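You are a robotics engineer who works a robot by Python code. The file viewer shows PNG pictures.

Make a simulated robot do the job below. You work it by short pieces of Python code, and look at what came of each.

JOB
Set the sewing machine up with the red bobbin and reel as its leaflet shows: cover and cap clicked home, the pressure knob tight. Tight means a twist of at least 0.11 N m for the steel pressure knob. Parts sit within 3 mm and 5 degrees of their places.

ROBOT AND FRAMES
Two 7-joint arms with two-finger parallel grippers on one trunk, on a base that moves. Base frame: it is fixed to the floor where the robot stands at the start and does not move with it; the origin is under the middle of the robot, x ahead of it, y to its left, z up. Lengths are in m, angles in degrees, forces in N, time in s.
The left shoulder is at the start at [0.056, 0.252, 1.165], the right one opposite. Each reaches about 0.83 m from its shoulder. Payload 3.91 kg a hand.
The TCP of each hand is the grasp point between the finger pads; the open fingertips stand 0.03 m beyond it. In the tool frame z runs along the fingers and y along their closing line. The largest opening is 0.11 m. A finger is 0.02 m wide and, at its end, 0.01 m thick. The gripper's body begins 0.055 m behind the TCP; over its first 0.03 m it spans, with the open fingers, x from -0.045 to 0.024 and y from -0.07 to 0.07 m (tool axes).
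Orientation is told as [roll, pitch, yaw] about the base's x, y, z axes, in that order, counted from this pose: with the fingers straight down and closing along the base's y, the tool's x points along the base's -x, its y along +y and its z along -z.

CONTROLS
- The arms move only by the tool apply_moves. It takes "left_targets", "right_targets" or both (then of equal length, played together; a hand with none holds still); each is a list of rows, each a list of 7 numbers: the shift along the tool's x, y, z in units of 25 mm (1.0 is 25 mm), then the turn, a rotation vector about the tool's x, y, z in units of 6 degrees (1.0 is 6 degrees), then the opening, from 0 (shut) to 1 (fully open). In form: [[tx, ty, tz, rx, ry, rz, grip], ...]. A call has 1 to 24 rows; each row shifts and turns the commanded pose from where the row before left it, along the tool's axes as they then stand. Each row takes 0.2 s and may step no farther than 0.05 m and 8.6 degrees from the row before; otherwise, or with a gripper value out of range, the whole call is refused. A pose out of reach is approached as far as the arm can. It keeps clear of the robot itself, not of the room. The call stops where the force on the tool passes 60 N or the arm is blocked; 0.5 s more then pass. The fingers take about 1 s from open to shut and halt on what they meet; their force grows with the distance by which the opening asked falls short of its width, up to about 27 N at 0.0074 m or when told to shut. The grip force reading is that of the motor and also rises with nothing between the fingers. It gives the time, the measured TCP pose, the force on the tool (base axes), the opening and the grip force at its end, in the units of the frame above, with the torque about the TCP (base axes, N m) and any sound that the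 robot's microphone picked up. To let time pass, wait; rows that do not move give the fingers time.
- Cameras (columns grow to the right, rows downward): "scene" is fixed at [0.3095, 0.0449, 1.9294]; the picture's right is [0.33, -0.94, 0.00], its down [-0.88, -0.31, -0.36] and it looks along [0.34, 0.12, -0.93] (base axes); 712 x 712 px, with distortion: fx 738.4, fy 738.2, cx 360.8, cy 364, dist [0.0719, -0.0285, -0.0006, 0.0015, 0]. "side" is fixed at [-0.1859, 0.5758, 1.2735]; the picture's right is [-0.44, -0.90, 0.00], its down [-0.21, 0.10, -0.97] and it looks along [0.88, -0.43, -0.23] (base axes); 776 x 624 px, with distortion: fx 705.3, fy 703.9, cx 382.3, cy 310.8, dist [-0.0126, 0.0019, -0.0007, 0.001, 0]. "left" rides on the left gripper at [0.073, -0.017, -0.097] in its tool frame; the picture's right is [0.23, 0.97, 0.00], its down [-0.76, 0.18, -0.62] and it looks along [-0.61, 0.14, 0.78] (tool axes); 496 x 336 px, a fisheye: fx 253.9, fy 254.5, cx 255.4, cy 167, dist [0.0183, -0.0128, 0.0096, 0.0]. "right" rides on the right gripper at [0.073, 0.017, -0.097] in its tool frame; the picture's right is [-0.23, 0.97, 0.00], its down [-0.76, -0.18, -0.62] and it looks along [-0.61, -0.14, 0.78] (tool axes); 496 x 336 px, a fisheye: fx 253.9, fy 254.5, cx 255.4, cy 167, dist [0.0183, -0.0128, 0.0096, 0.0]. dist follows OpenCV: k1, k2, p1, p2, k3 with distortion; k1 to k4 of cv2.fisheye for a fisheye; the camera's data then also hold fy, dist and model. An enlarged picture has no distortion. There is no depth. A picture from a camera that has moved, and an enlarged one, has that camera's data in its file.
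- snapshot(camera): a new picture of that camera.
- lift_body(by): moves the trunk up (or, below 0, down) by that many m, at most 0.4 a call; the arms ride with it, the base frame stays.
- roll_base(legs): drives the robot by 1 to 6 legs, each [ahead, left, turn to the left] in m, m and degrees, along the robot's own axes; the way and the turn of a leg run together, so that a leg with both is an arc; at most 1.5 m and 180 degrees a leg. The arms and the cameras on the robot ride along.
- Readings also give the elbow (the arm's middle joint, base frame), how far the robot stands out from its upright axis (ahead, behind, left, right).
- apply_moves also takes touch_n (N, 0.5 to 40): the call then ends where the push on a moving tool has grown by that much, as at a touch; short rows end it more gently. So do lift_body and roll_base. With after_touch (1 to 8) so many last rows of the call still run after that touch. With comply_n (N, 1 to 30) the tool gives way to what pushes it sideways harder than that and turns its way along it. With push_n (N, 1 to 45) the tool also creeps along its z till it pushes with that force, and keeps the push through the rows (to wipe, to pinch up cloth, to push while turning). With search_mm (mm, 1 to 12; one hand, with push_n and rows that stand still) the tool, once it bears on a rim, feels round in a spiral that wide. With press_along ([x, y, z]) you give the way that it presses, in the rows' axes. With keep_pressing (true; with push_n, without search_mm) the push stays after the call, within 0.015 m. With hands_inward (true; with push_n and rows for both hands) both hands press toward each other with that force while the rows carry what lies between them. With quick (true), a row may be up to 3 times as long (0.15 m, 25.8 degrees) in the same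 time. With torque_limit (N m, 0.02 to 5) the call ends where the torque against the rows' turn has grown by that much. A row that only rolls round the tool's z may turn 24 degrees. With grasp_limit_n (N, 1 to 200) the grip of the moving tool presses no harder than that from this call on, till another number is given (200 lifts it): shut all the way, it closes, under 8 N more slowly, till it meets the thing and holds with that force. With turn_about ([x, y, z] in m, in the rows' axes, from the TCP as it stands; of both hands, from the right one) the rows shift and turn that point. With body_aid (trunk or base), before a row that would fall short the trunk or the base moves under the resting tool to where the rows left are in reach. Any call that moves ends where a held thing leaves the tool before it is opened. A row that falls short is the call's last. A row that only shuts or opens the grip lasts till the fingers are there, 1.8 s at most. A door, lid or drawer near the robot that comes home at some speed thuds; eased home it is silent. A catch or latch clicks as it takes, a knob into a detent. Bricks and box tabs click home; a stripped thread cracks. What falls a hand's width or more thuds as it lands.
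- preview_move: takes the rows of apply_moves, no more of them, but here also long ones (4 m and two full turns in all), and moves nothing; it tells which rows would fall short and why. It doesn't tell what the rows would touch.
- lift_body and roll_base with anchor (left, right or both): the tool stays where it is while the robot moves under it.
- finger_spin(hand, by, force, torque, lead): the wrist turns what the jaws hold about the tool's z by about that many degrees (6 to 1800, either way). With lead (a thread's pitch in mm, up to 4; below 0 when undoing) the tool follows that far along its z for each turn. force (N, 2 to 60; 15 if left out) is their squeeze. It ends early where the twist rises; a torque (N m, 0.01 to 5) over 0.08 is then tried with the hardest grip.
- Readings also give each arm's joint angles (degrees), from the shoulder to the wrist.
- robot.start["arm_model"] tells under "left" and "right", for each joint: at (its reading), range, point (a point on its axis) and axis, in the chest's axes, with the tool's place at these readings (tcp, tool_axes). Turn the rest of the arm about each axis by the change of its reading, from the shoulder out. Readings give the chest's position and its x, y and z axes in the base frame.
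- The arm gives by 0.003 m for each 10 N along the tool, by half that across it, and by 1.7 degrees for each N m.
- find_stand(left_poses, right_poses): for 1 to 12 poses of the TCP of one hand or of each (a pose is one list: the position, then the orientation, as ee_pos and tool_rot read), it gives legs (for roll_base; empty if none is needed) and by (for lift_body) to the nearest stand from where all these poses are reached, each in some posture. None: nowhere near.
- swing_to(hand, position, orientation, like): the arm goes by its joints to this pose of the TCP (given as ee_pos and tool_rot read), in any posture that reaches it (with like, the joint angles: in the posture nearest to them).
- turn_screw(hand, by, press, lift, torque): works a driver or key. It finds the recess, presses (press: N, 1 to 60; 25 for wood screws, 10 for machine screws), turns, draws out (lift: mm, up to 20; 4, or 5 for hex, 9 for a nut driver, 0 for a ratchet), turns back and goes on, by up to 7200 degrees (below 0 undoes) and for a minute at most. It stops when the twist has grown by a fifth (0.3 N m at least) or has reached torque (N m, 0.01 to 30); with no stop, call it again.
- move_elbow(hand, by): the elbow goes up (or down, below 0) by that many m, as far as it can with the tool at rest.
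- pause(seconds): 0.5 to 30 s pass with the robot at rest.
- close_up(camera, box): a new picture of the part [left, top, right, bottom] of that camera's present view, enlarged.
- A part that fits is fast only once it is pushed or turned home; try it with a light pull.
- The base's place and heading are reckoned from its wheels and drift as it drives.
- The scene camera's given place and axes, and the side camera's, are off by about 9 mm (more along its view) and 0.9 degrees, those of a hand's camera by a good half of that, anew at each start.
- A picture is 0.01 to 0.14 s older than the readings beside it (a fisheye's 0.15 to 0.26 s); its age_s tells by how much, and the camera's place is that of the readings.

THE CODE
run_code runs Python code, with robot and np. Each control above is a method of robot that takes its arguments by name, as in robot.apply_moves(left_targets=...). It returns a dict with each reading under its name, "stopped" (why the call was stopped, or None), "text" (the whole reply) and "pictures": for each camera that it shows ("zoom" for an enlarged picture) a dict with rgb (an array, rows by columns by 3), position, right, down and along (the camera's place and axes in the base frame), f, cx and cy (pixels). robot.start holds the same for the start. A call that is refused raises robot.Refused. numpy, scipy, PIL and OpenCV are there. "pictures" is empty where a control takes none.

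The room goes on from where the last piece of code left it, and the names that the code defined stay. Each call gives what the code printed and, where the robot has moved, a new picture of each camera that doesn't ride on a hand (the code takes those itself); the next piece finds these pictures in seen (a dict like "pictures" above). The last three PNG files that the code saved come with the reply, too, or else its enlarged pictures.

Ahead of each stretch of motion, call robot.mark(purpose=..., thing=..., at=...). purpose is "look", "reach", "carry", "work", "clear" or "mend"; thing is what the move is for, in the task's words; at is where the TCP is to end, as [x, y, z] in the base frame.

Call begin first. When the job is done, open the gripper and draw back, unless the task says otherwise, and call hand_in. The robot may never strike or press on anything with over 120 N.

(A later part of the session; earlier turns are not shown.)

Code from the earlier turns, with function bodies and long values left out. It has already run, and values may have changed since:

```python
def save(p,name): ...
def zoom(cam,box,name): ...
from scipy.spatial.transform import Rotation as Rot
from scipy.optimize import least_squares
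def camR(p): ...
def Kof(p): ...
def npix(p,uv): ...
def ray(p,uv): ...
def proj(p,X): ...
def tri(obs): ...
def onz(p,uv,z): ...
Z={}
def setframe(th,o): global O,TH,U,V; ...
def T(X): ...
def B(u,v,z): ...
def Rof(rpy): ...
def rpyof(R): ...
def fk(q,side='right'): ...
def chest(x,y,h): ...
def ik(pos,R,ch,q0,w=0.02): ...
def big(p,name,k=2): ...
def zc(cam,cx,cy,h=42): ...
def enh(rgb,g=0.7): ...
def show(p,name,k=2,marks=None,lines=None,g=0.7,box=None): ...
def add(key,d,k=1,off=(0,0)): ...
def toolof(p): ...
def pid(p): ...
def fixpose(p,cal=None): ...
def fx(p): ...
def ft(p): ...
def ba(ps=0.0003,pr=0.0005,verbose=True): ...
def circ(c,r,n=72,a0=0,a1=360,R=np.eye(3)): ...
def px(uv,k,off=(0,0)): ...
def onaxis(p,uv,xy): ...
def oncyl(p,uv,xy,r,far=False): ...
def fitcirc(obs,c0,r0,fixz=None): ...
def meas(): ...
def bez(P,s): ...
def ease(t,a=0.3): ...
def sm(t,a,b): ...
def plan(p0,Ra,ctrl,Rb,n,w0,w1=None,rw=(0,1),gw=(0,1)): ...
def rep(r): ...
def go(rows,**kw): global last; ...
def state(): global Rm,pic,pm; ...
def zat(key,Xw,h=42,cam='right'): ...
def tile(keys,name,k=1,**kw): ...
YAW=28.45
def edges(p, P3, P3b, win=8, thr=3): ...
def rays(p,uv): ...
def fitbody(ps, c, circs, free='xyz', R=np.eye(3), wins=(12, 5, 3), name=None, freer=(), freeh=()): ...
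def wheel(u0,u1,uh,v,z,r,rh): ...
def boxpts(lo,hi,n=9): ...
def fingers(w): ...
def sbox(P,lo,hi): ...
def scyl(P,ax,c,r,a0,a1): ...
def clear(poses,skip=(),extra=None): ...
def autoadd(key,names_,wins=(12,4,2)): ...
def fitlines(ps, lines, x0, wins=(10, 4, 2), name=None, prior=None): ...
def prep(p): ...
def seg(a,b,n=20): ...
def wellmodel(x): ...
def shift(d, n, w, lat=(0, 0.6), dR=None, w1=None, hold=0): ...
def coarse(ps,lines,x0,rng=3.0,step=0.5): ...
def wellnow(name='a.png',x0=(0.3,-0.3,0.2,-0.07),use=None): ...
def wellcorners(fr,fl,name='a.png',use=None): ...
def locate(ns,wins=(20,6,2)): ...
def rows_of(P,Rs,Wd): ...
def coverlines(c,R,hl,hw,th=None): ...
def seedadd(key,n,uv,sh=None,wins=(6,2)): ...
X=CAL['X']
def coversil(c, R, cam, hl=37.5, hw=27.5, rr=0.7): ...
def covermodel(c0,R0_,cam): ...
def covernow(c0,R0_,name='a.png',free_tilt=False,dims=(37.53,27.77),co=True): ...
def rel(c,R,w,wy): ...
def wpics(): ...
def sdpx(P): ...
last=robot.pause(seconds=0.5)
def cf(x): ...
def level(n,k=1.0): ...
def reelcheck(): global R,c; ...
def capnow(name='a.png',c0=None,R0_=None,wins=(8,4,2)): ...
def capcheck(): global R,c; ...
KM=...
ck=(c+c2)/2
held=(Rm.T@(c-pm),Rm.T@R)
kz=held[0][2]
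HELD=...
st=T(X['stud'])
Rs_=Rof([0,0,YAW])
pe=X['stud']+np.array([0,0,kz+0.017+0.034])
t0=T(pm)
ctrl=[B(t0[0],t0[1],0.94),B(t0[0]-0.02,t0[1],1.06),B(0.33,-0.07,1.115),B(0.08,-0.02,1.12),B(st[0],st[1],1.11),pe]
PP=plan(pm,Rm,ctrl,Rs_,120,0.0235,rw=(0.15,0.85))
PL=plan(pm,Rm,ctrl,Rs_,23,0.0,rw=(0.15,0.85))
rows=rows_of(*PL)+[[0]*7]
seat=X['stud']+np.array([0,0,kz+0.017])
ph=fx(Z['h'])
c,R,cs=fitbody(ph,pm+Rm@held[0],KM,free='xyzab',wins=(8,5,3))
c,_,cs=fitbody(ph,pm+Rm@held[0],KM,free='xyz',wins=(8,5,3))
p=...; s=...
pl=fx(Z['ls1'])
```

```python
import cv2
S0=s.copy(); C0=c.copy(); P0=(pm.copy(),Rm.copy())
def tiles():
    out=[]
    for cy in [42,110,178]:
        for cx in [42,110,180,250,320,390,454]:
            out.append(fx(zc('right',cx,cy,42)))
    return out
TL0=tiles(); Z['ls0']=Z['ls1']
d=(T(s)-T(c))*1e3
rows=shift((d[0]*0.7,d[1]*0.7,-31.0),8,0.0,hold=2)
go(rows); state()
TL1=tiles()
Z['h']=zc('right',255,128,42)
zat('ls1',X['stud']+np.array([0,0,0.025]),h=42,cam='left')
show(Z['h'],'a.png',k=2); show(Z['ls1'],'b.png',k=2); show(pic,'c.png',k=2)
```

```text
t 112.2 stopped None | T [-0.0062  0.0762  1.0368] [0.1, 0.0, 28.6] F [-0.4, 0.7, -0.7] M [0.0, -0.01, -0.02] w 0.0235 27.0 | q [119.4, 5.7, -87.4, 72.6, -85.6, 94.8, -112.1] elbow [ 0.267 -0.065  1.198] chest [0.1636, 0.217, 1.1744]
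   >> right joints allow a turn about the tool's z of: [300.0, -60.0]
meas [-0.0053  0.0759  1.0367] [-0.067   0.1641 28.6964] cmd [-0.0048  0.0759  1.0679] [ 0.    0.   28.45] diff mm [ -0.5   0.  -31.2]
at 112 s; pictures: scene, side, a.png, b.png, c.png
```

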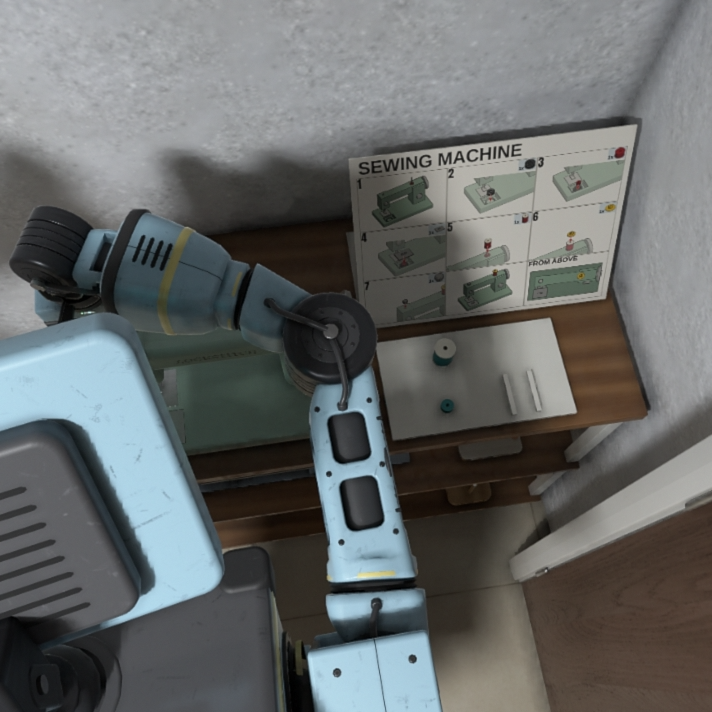

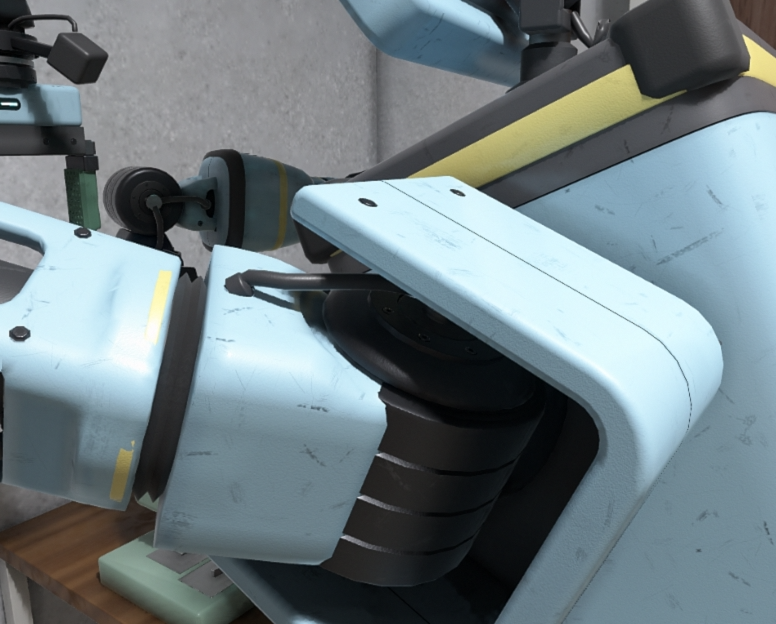

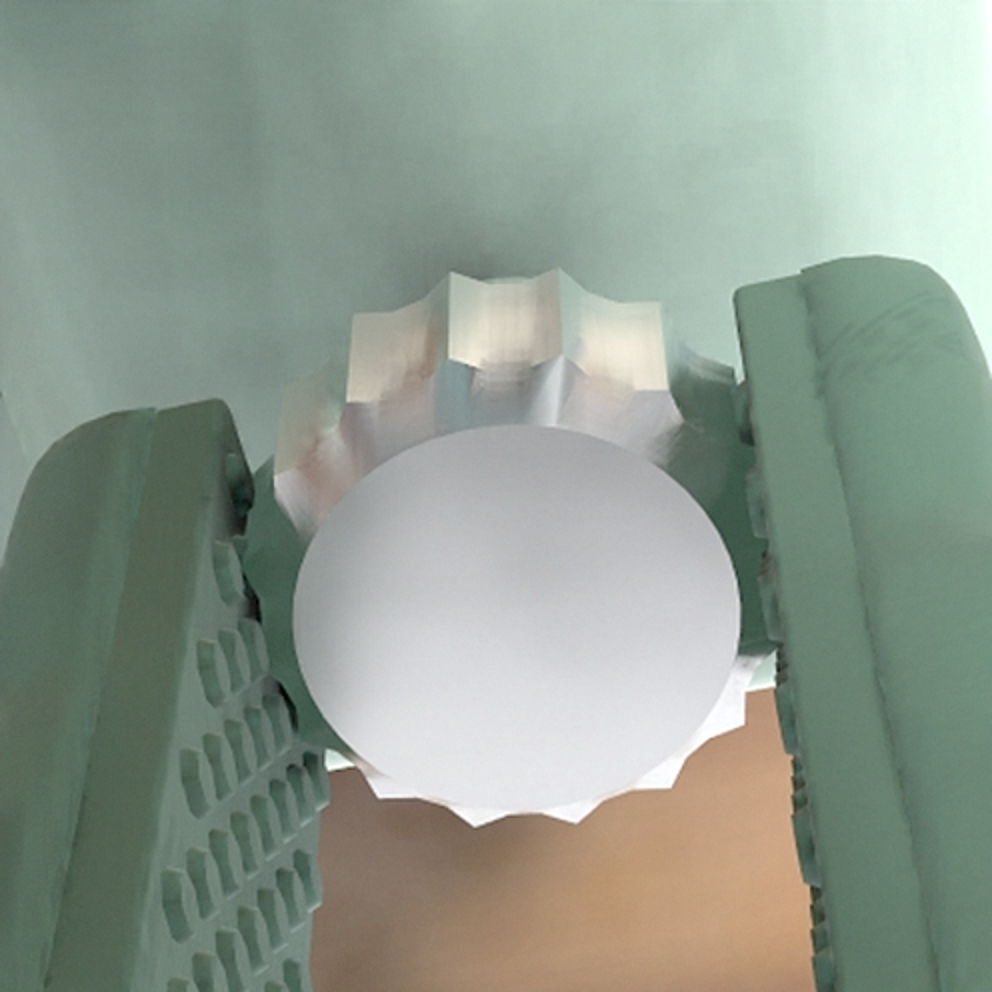

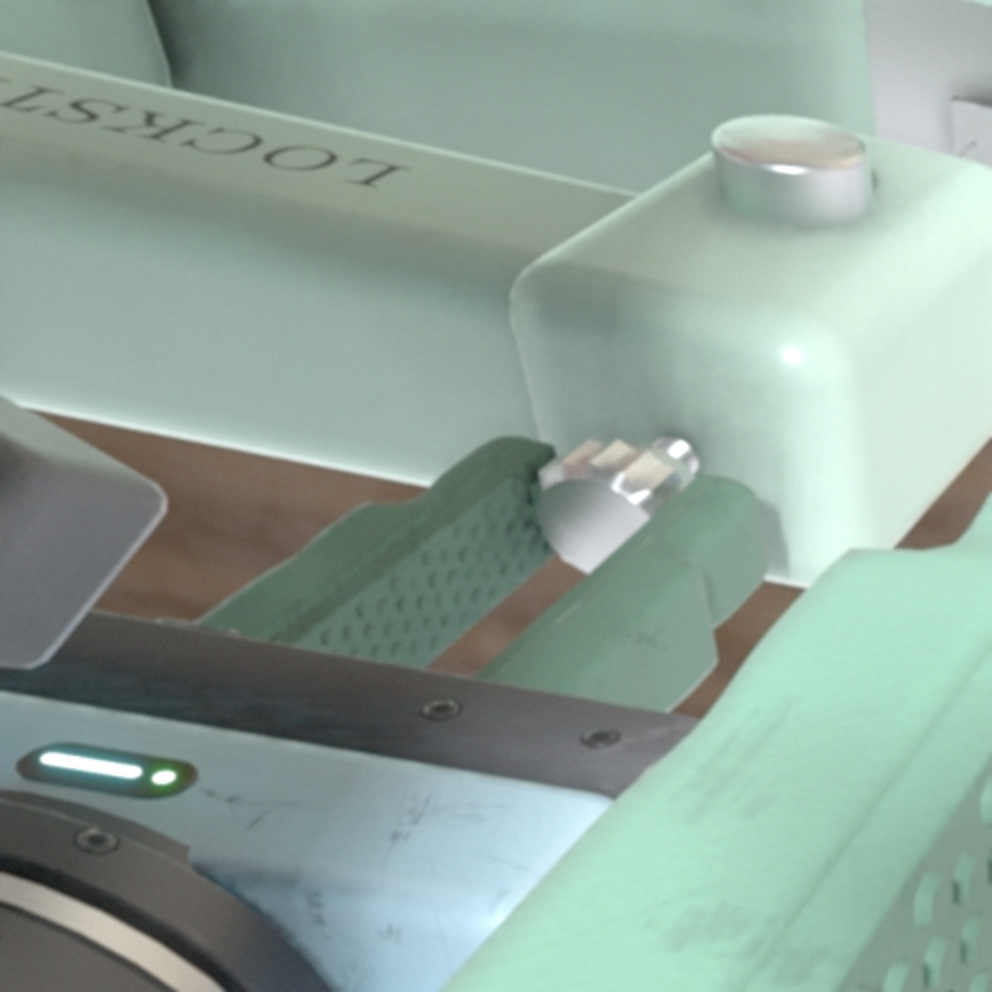

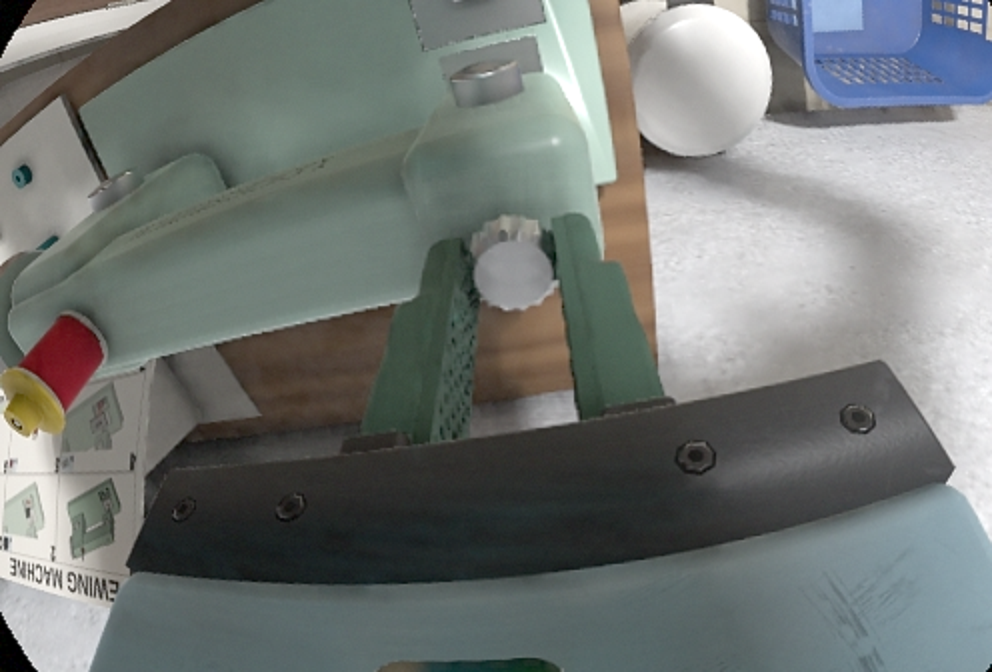

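```python
sift=cv2.SIFT_create(contrastThreshold=0.008,edgeThreshold=8)
def feats(TL):
    D=[];Ds=[];I=[]
    for i,p in enumerate(TL):
        g=cv2.cvtColor(np.ascontiguousarray(p['rgb']).astype(np.uint8),cv2.COLOR_RGB2GRAY)
        k,d=sift.detectAndCompute(g,None)
        if d is None: continue
        uv=np.array([q.pt for q in k])-0.25; sz=np.array([q.size for q in k]); m=(sz>2.2)&(sz<25)
        if m.sum()==0: continue
        o,dd=rays(p,uv[m]); dd=dd/np.linalg.norm(dd,axis=1)[:,None]
        D.append(dd); Ds.append(d[m]); I.append(np.c_[np.full(m.sum(),i),uv[m]])
    return TL[0]['position'],np.vstack(D),np.vstack(Ds),np.vstack(I)
def match(Fa,Fb):
    oa,da,sa,_=Fa; ob,db,sb,_=Fb
    t=ob-oa; tn=t/np.linalg.norm(t)
    n=np.cross(tn,da); n/=np.linalg.norm(n,axis=1)[:,None]
    ok=(np.abs(n@db.T)<0.03)&(da@db.T>np.cos(0.2))
    dist=np.sqrt(np.maximum((sa**2).sum(1)[:,None]+(sb**2).sum(1)[None]-2*sa@sb.T,0)); dist[~ok]=1e4
    j=dist.argmin(1); d1=dist[np.arange(len(j)),j]
    far=(db[j]@db.T)<np.cos(0.004); d2=np.where(far,dist,1e4).min(1)
    mv=np.linalg.norm(da-db[j],axis=1)
    m=(d1<0.65*d2)&(d1<230)&(mv>0.005)
    return np.nonzero(m)[0],j[m]
def relpose(Fa,Fb,dz=None):
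    i,j=match(Fa,Fb); a=Fa[1][i]; b=Fb[1][j]; t0=Fb[0]-Fa[0]
    if dz is not None: t0=t0*np.array([1,1,0])+np.array([0,0,dz])
    def f(x):
        t=t0+np.array([x[0],x[1],0])*1e-3; bb=b@Rot.from_rotvec(x[2:]*1e-3).as_matrix().T
        n=np.cross(t,a+bb); nn=np.linalg.norm(n,axis=1)
        return 1e3*(np.cross(t,a)*bb).sum(1)/nn*2
    x=np.zeros(5)
    for fs in (3,1,0.4): 
        s=least_squares(f,x,loss='cauchy',f_scale=fs); x=s.x
    r=f(x); cov=np.linalg.inv(s.jac.T@s.jac)*(1.48*np.median(np.abs(r)))**2
    t=t0+np.array([x[0],x[1],0])*1e-3; dR=Rot.from_rotvec(x[2:]*1e-3).as_matrix(); bb=b@dR.T
    dep=np.linalg.norm(np.cross(t,bb),axis=1)/np.linalg.norm(np.cross(a,bb),axis=1)
    print('n',len(i),'med',np.median(np.abs(r)).round(3),'x',x.round(2),'sd',np.sqrt(np.diag(cov)).round(2),'depth q',np.percentile(dep[np.abs(r)<0.6],[0,5,25,50,75,95]).round(2))
    return Fa[0]+t,dR
F0=feats(TL0); F1=feats(TL1); print(len(F0[1]),len(F1[1]))
o1,dR1=relpose(F0,F1)
hk=np.array([0.00047,-0.00007,0.01955])
pt=o1+dR1@(pm-F1[0]); Rt=dR1@Rm
print('true TCP',T(pt),rpyof(Rt))
kb=pt+Rt@(hk+[0,0,0.017]); print('stud - knob bottom',(T(S0)-T(kb))*1e3,' stud - tool axis',(T(S0)-T(pt+Rt@np.array([0,0,0.0366])))*1e3)
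# left camera check
def ltrack(pa,pb,Xa,Xb,h=22):
    ua=proj(pa,Xa)[0]; ub=proj(pb,Xb)[0]; sc=np.linalg.norm(Xa-pa['position'])/np.linalg.norm(Xb-pb['position'])
    return ua,ub,sc
for key,cc in [('ls0',C0),('ls1',pt+Rt@hk)]:
    pl=fx(Z[key]); q=dict(pl); q['cx']=pl['cx']-3.0; q['cy']=pl['cy']+6.5
    show(q,key+'.png',k=5,box=(180,200,380,350),lines=[proj(q,circ(S0,0.003,20,0,360)),proj(q,circ(cc,0.0105,60,0,360)),proj(q,circ(S0-[0,0,0.012],0.004,20,0,360))])
```

```text
6368 6025
n 2791 med 0.162 x [-2.75 -0.2   1.11 -3.05 -0.62] sd [0.01 0.03 0.05 0.03 0.02] depth q [0.17 0.54 0.65 0.82 1.05 1.33]
true TCP [-0.0063  0.0737  1.0369] [-0.0949 -0.0199 28.6606]
stud - knob bottom [ 2.0565  0.5273 -3.0346]  stud - tool axis [ 2.1281  0.0575 -2.9846]
at 112 s; pictures: ls0.png, ls1.png
```

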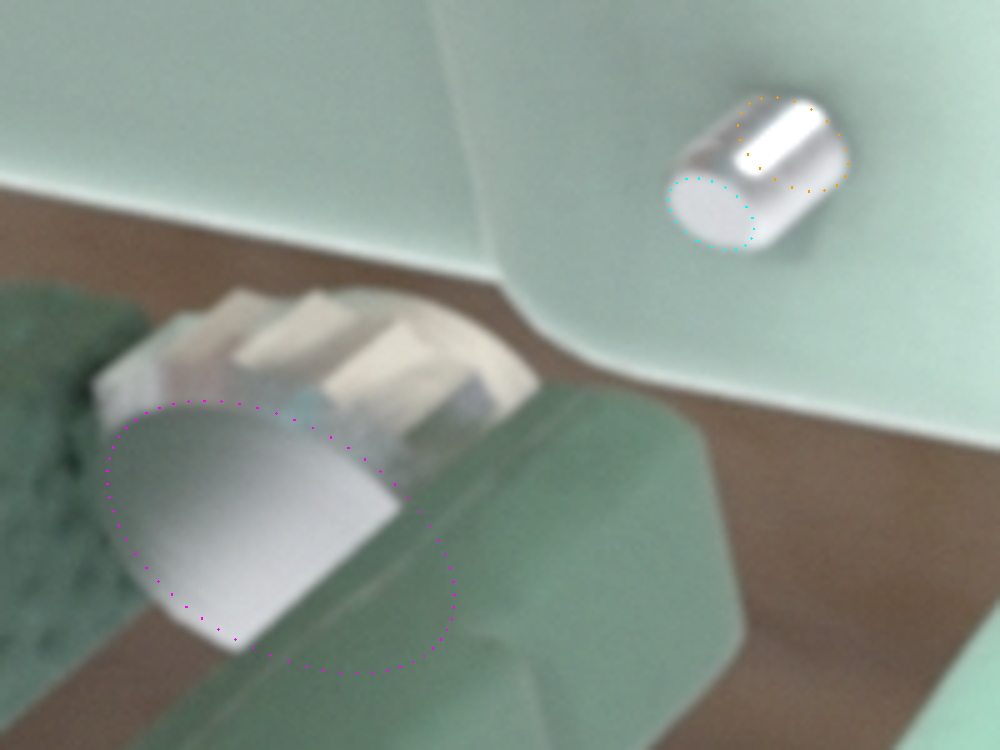

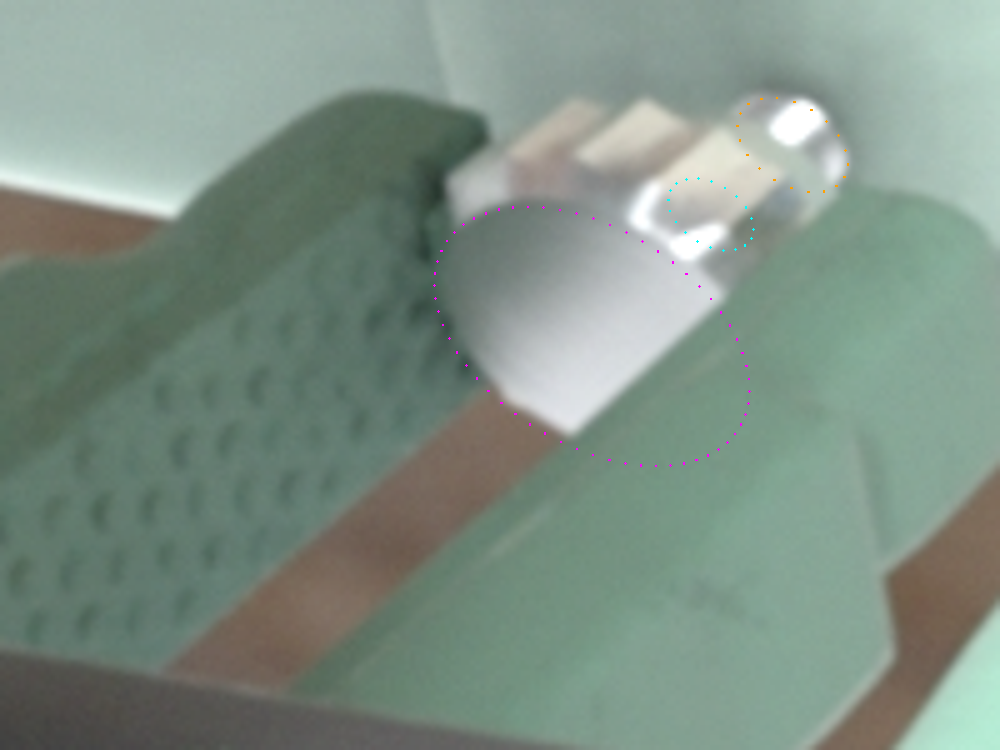

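```python
def wrow(du,dv,dz,g=0.0,R=None):
    R=Rm if R is None else R
    d=R.T@(U*du+V*dv+np.array([0,0,dz]))/25
    return [float(d[0]),float(d[1]),float(d[2]),0,0,0,g]
rows=[wrow(1.2,0.2,-0.2),wrow(0.5,0.1,-0.3),wrow(0,0,-0.4)]+[wrow(0,0,-0.6)]*13
go(rows,touch_n=2.0); state()
def where(Fref=None,dz=None):
    global TLn,Fn,pt,Rt,ck,Rk
    TLn=tiles(); Fn=feats(TLn); o1,dR1=relpose(F0,Fn,dz)
    pt=o1+dR1@(pm-Fn[0]); Rt=dR1@Rm
    Z['h']=zc('right',255,128,42); ph=fx(Z['h'])
    c,R,cs=fitbody(ph,pm+Rm@hk,KM,free='xyzab',wins=(12,8,5,3),name='a.png')
    h=Rm.T@(c-pm); ck=pt+Rt@h; Rk=dR1@R
    print('true TCP',T(pt),rpyof(Rt),'knob in tool',(h*1e3).round(2),np.degrees(Rm.T@R[:,2])[:2].round(2),'tilt',np.degrees(Rk[:2,2]).round(2))
    kb=ck-Rk[:,2]*0.017; print('stud - knob bottom',((T(S0)-T(kb))*1e3).round(2),' stud - tool axis',((T(S0)-T(pt+Rt@np.array([0,0,0.0366])))*1e3).round(2))
    zat('ls1',X['stud']+np.array([0,0,0.025]),h=42,cam='left')
    pl=fx(Z['ls1']); q=dict(pl); q['cx']=pl['cx']-3.0; q['cy']=pl['cy']+6.5
    show(q,'b.png',k=5,box=(210,180,410,330),lines=[proj(q,circ(S0,0.003,20,0,360)),proj(q,circ(ck,0.0105,60,0,360)),proj(q,circ(S0-[0,0,0.012],0.004,20,0,360))])
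where(); print(last['text'])
```

```text
t 114.5 stopped stopped in row 9 (right hand): the force on the tool changed by as much as was asked; the commanded pose now lies on the row's line, as far along as the tool got | T [-0.0041  0.0757  1.0356] [0.1, 0.1, 28.6] F [0.1, 0.2, 0.0] M [-0.01, -0.02, 0.01] w 0.0235 26.7 | q [119.1, 6.0, -87.5, 73.0, -85.8, 94.6, -112.1] elbow [ 0.266 -0.063  1.2  ] chest [0.1637, 0.217, 1.1743]
   >> right joints allow a turn about the tool's z of: [280.0, -60.0]
   >> stopped in row 9 (right hand): the force on the tool changed by as much as was asked; the commanded pose now lies on the row's line, as far along as the tool got
meas [-0.0041  0.0758  1.0337] [-0.1824  0.1007 28.6073] cmd [-0.0048  0.0759  1.0679] [ 0.    0.   28.45] diff mm [  0.7  -0.1 -34.2]
n 2697 med 0.151 x [-1.93 -0.88  2.52 -0.78  0.77] sd [0.01 0.02 0.05 0.02 0.02] depth q [0.18 0.55 0.66 0.83 1.06 1.37]
  fit n 75 med mm 0.018 circs [(0.0, np.float64(10.51))]
true TCP [-0.0044  0.0739  1.0338] [-0.0774 -0.0078 28.6517] knob in tool [ 0.39 -0.08 19.63] [0.49 0.46] tilt [-0.69  0.23]
stud - knob bottom [0.02 0.1  0.16]  stud - tool axis [ 0.23 -0.14  0.13]
time_s: 114.5
left_ee_pos: [0.3693, 0.5946, 1.22]
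left_tool_rot: [-0.1, 0.0, 29.3]
left_force: [-0.5, -0.9, 0.4]
left_ft_torque: [0.01, 0.0, -0.02]
left_grip_width: 0.1098
left_gripper_force: 0.1
left_joint angles: [137.6, 47.3, -75.5, 108.3, 117.5, -113.8, 69.1]
left_elbow: [0.1407, 0.7512, 1.2738]
right_ee_pos: [0.5906, 0.4716, 1.0356]
right_tool_rot: [0.1, 0.1, 28.6]
right_force: [0.1, 0.2, 0.0]
right_ft_torque: [-0.01, -0.02, 0.01]
right_grip_width: 0.0235
right_gripper_force: 26.7
right_joint angles: [119.1, 6.0, -87.5, 73.0, -85.8, 94.6, -112.1]
right_elbow: [0.5973, 0.1678, 1.1997]
right joints allow a turn about the tool's z of: [280.0, -60.0]
trunk travel left (down, up): [-0.427, 0.087]
robot x, y, heading: [0.13, 0.1989, 29.3]
stands out: [0.583, 0.28, 0.549, 0.322]
chest position: [0.1637, 0.217, 1.1743]
chest axes: [[0.7978, 0.4483, -0.4032], [-0.4899, 0.8718, 0.0], [0.3515, 0.1975, 0.9151]]
stopped in row 9 (right hand): the force on the tool changed by as much as was asked; the commanded pose now lies on the row's line, as far along as the tool got
at 115 s; pictures: scene, side, a.png, b.png
```

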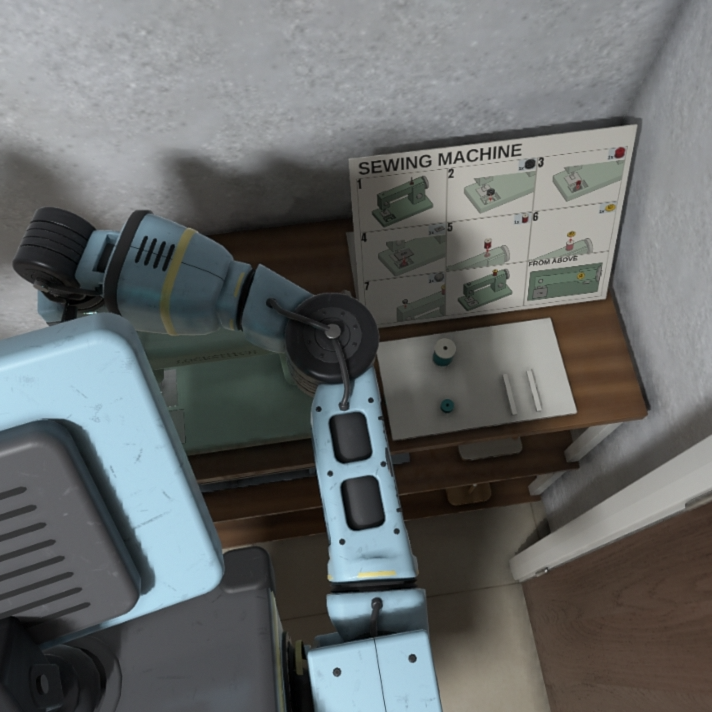

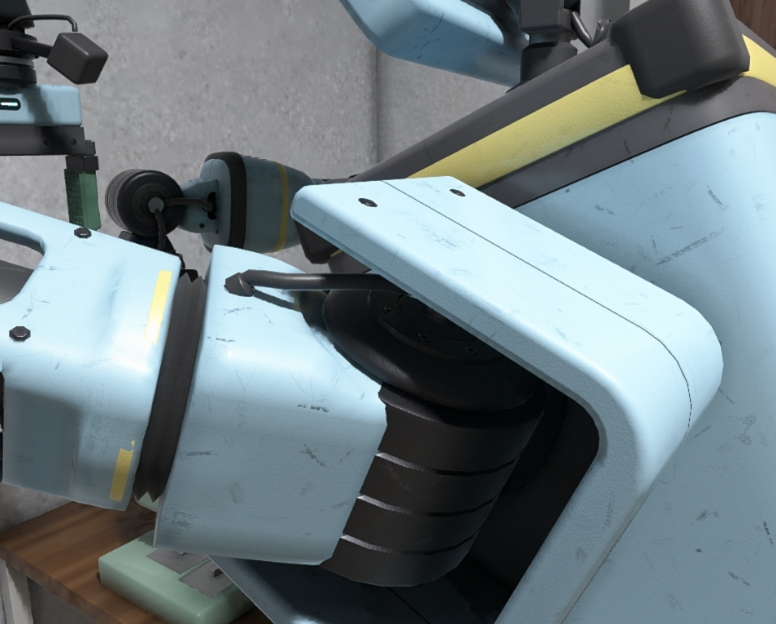

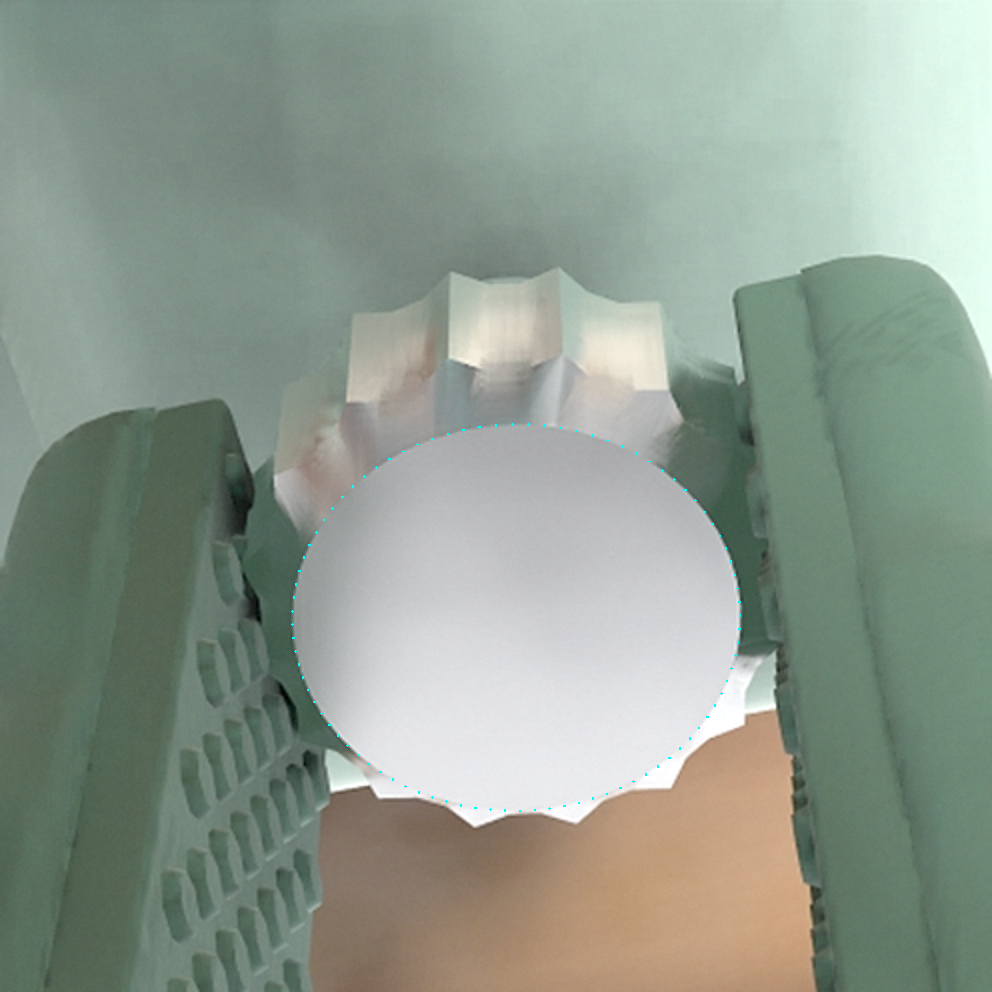

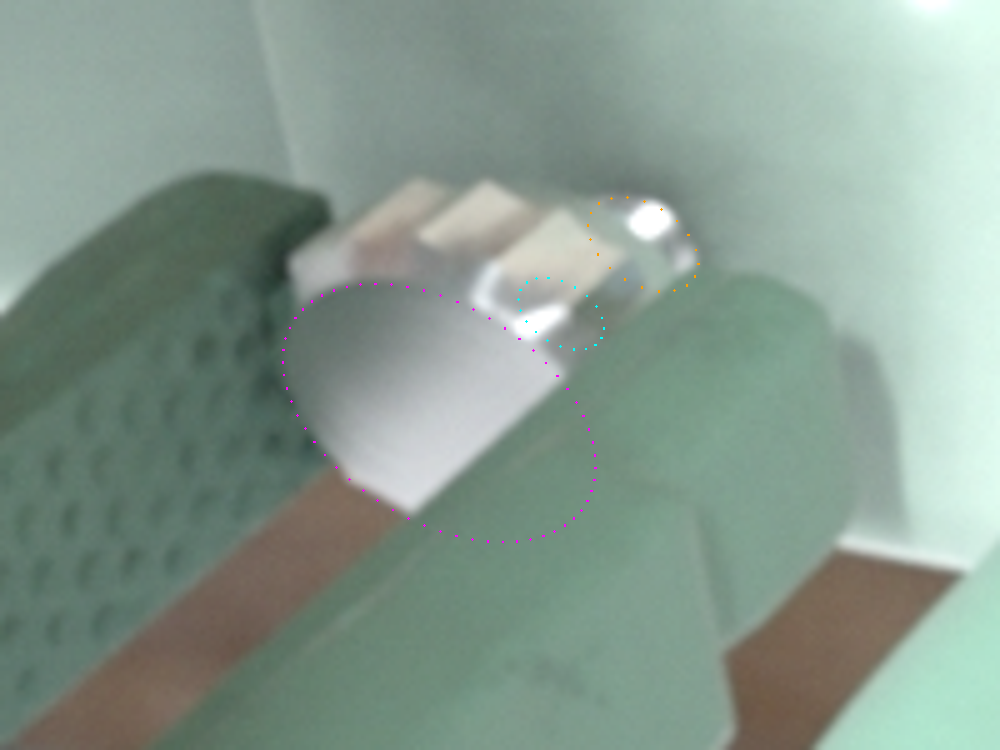

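```python
robot.mark(purpose='work',thing='pressure knob',at=[float(x) for x in (pm-np.array([0,0,0.011]))])
z_touch=ck[2]; F_touch=Fn; Z['ls_touch']=Z['ls1']
degs=[0,0,3,7,11,15]+[18]*11+[12,6]
rows=[[0,0,0,0,0,a/6,0] for a in degs]; print(sum(degs))
print(robot.preview_move(right_targets=rows)['text'])
go(rows,push_n=4,torque_limit=0.13); state(); print(last['text'])
Z['h']=zc('right',255,128,42); ph=fx(Z['h'])
c,R,cs=fitbody(ph,pm+Rm@hk,KM,free='xyzab',wins=(12,8,5,3),name='a.png'); print('knob',T(c), (Rm.T@(c-pm)*1e3).round(2), np.degrees(Rm.T@R[:,2]).round(2), np.degrees(R[:,2]).round(2))
def lview(name='b.png',zs=()):
    zat('ls1',X['stud']+np.array([0,0,0.025]),h=42,cam='left')
    pl=fx(Z['ls1']); q=dict(pl); q['cx']=pl['cx']-3.0; q['cy']=pl['cy']+6.5
    show(q,name,k=5,box=(210,180,410,330),lines=[proj(q,circ(np.array([S0[0],S0[1],z]),0.0105,60,0,360)) for z in zs]+[proj(q,circ(S0-[0,0,0.012],0.004,20,0,360))])
lview(zs=(z_touch,c[2]))
```

```text
252
every row is in reach
t 118.9 stopped None | T [-0.0049  0.0748  1.0279] [-0.1, -0.2, 136.5] F [1.2, -0.1, 4.2] M [-0.05, 0.03, 0.05] w 0.0235 26.9 | q [121.2, 6.3, -92.0, 73.6, -82.6, 90.7, 140.2] elbow [ 0.276 -0.066  1.208] chest [0.1635, 0.2169, 1.1744]
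   >> right joints allow a turn about the tool's z of: [30.0, -310.0]
meas [-0.0046  0.075   1.0267] [ -0.1755  -0.0945 136.4323] cmd [-0.0048  0.0759  1.0679] [ 0.    0.   28.45] diff mm [  0.2  -0.9 -41.3]
time_s: 118.9
left_ee_pos: [0.3692, 0.5945, 1.2201]
left_tool_rot: [0.0, 0.0, 29.3]
left_force: [0.2, -0.4, 0.6]
left_ft_torque: [0.01, -0.02, -0.01]
left_grip_width: 0.1098
left_gripper_force: 0.1
left_joint angles: [137.6, 47.3, -75.5, 108.3, 117.5, -113.8, 69.1]
left_elbow: [0.1407, 0.7512, 1.2738]
right_ee_pos: [0.5894, 0.4719, 1.0279]
right_tool_rot: [-0.1, -0.2, 136.5]
right_force: [1.2, -0.1, 4.2]
right_ft_torque: [-0.05, 0.03, 0.05]
right_grip_width: 0.0235
right_gripper_force: 26.9
right_joint angles: [121.2, 6.3, -92.0, 73.6, -82.6, 90.7, 140.2]
right_elbow: [0.5994, 0.1581, 1.2085]
right joints allow a turn about the tool's z of: [30.0, -310.0]
trunk travel left (down, up): [-0.427, 0.087]
robot x, y, heading: [0.13, 0.1989, 29.3]
stands out: [0.594, 0.28, 0.549, 0.323]
chest position: [0.1635, 0.2169, 1.1744]
chest axes: [[0.7979, 0.4484, -0.4029], [-0.4899, 0.8718, 0.0001], [0.3512, 0.1973, 0.9153]]
  fit n 86 med mm 0.004 circs [(0.0, np.float64(10.51))]
knob [-0.0044  0.0752  1.0069] [ 0.26 -0.1  19.74] [ -0.17   0.07 -57.3 ] [-0.23 -0.13 57.3 ]
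at 119 s; pictures: scene, side, a.png, b.png
```

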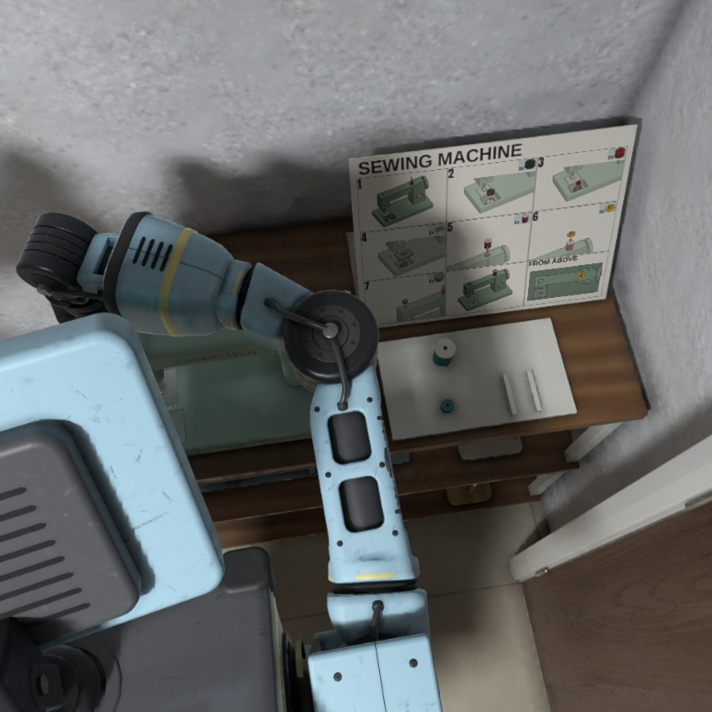

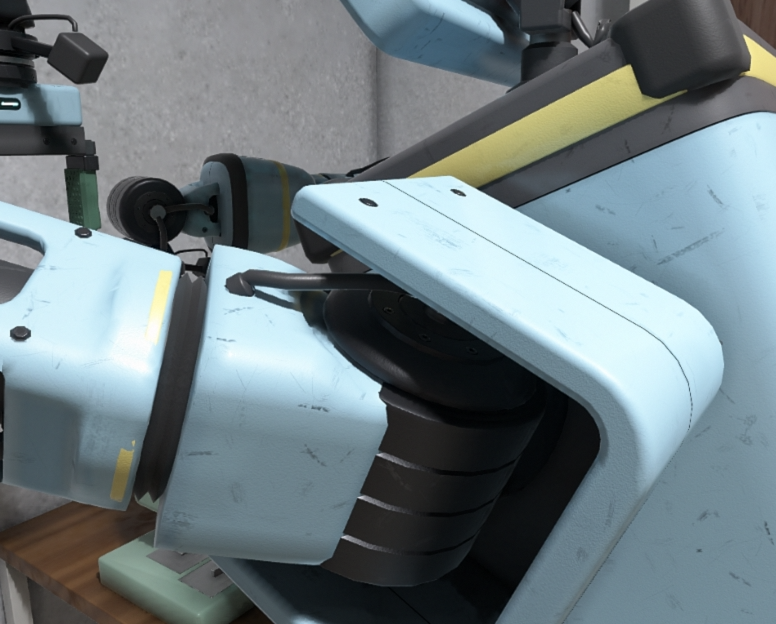

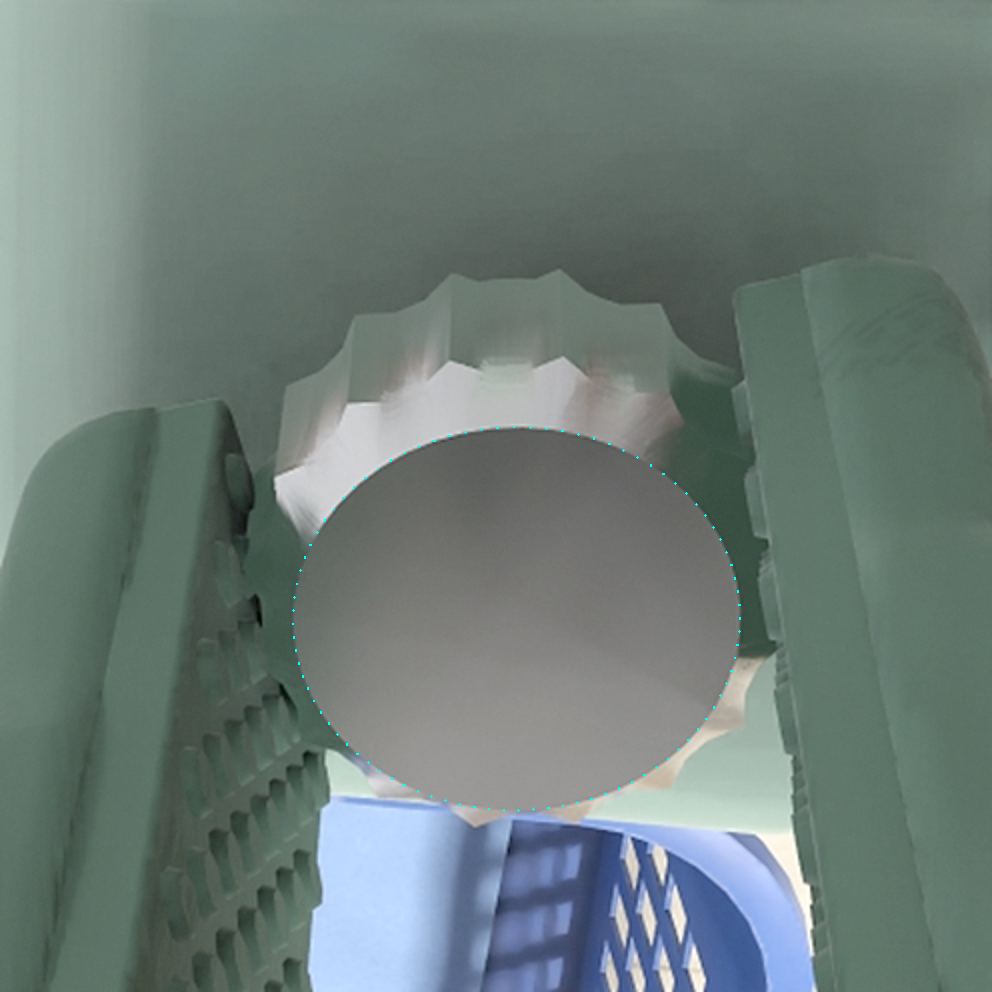

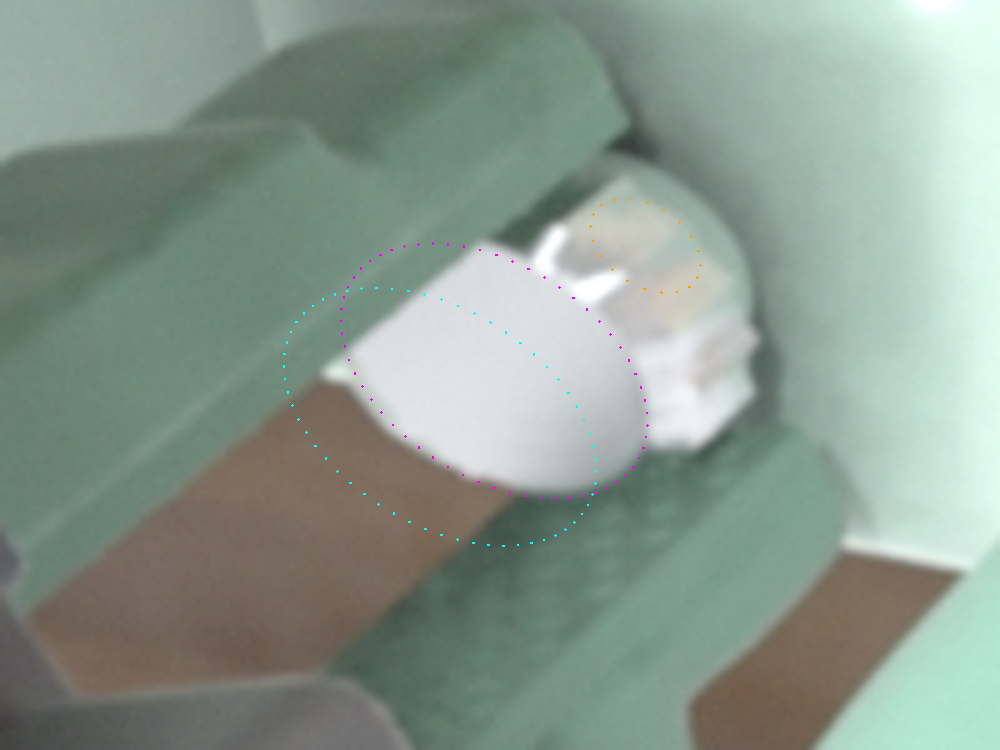

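```python
z_s1=c[2]; Z['ls_s1']=Z['ls1']
try:
    last=robot.finger_spin(hand='right',by=1080,force=15,torque=0.16,lead=1.25); print(last['text'])
except robot.Refused as e:
    print('refused',e)
state()
Z['h']=zc('right',255,128,42); ph=fx(Z['h'])
c,R,cs=fitbody(ph,np.array([pm[0],pm[1],1.004]),KM,free='xyz',wins=(25,12,8,5,3),name='a.png'); print('knob',T(c), (Rm.T@(c-pm)*1e3).round(2))
lview(zs=(z_s1,c[2]))
```

```text
time_s: 160.7
left_ee_pos: [0.3693, 0.5946, 1.22]
left_tool_rot: [-0.1, 0.0, 29.3]
left_force: [-0.1, 0.1, -0.3]
left_mean force: [-0.01, 0.23, 0.08]
left_ft_torque: [0.03, 0.04, 0.03]
left_grip_width: 0.1098
left_gripper_force: 0.0
left_joint angles: [137.6, 47.3, -75.5, 108.3, 117.5, -113.8, 69.1]
left_elbow: [0.1407, 0.7512, 1.2738]
right_ee_pos: [0.5903, 0.4715, 1.0252]
right_tool_rot: [-0.5, 0.5, -123.5]
right_force: [1.0, 0.4, -0.2]
right_mean force: [-0.26, 0.02, -0.05]
right_ft_torque: [-0.02, -0.01, 0.01]
right_grip_width: 0.0377
right_gripper_force: 0.0
right_joint angles: [114.8, 6.5, -82.7, 74.3, -91.1, 96.7, 40.6]
right_elbow: [0.598, 0.1622, 1.1763]
trunk travel left (down, up): [-0.427, 0.087]
robot x, y, heading: [0.13, 0.1989, 29.3]
stands out: [0.631, 0.28, 0.549, 0.328]
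chest position: [0.1636, 0.217, 1.1744]
chest axes: [[0.7979, 0.4483, -0.4031], [-0.4898, 0.8718, 0.0], [0.3514, 0.1974, 0.9152]]
fingers rolled: 853.0
strokes: 7
stopped: the twist at the wrist rose to the torque asked for
meas [-0.0042  0.0755  1.0249] [  -0.4214    0.5503 -123.6453] cmd [-0.0048  0.0759  1.0679] [ 0.    0.   28.45] diff mm [  0.5  -0.4 -43. ]
  fit n 85 med mm 0.011 circs [(0.0, np.float64(10.51))]
knob [-0.0042  0.0748  1.0046] [-0.84 -0.19 20.28]
at 161 s; pictures: scene, side, a.png, b.png
```

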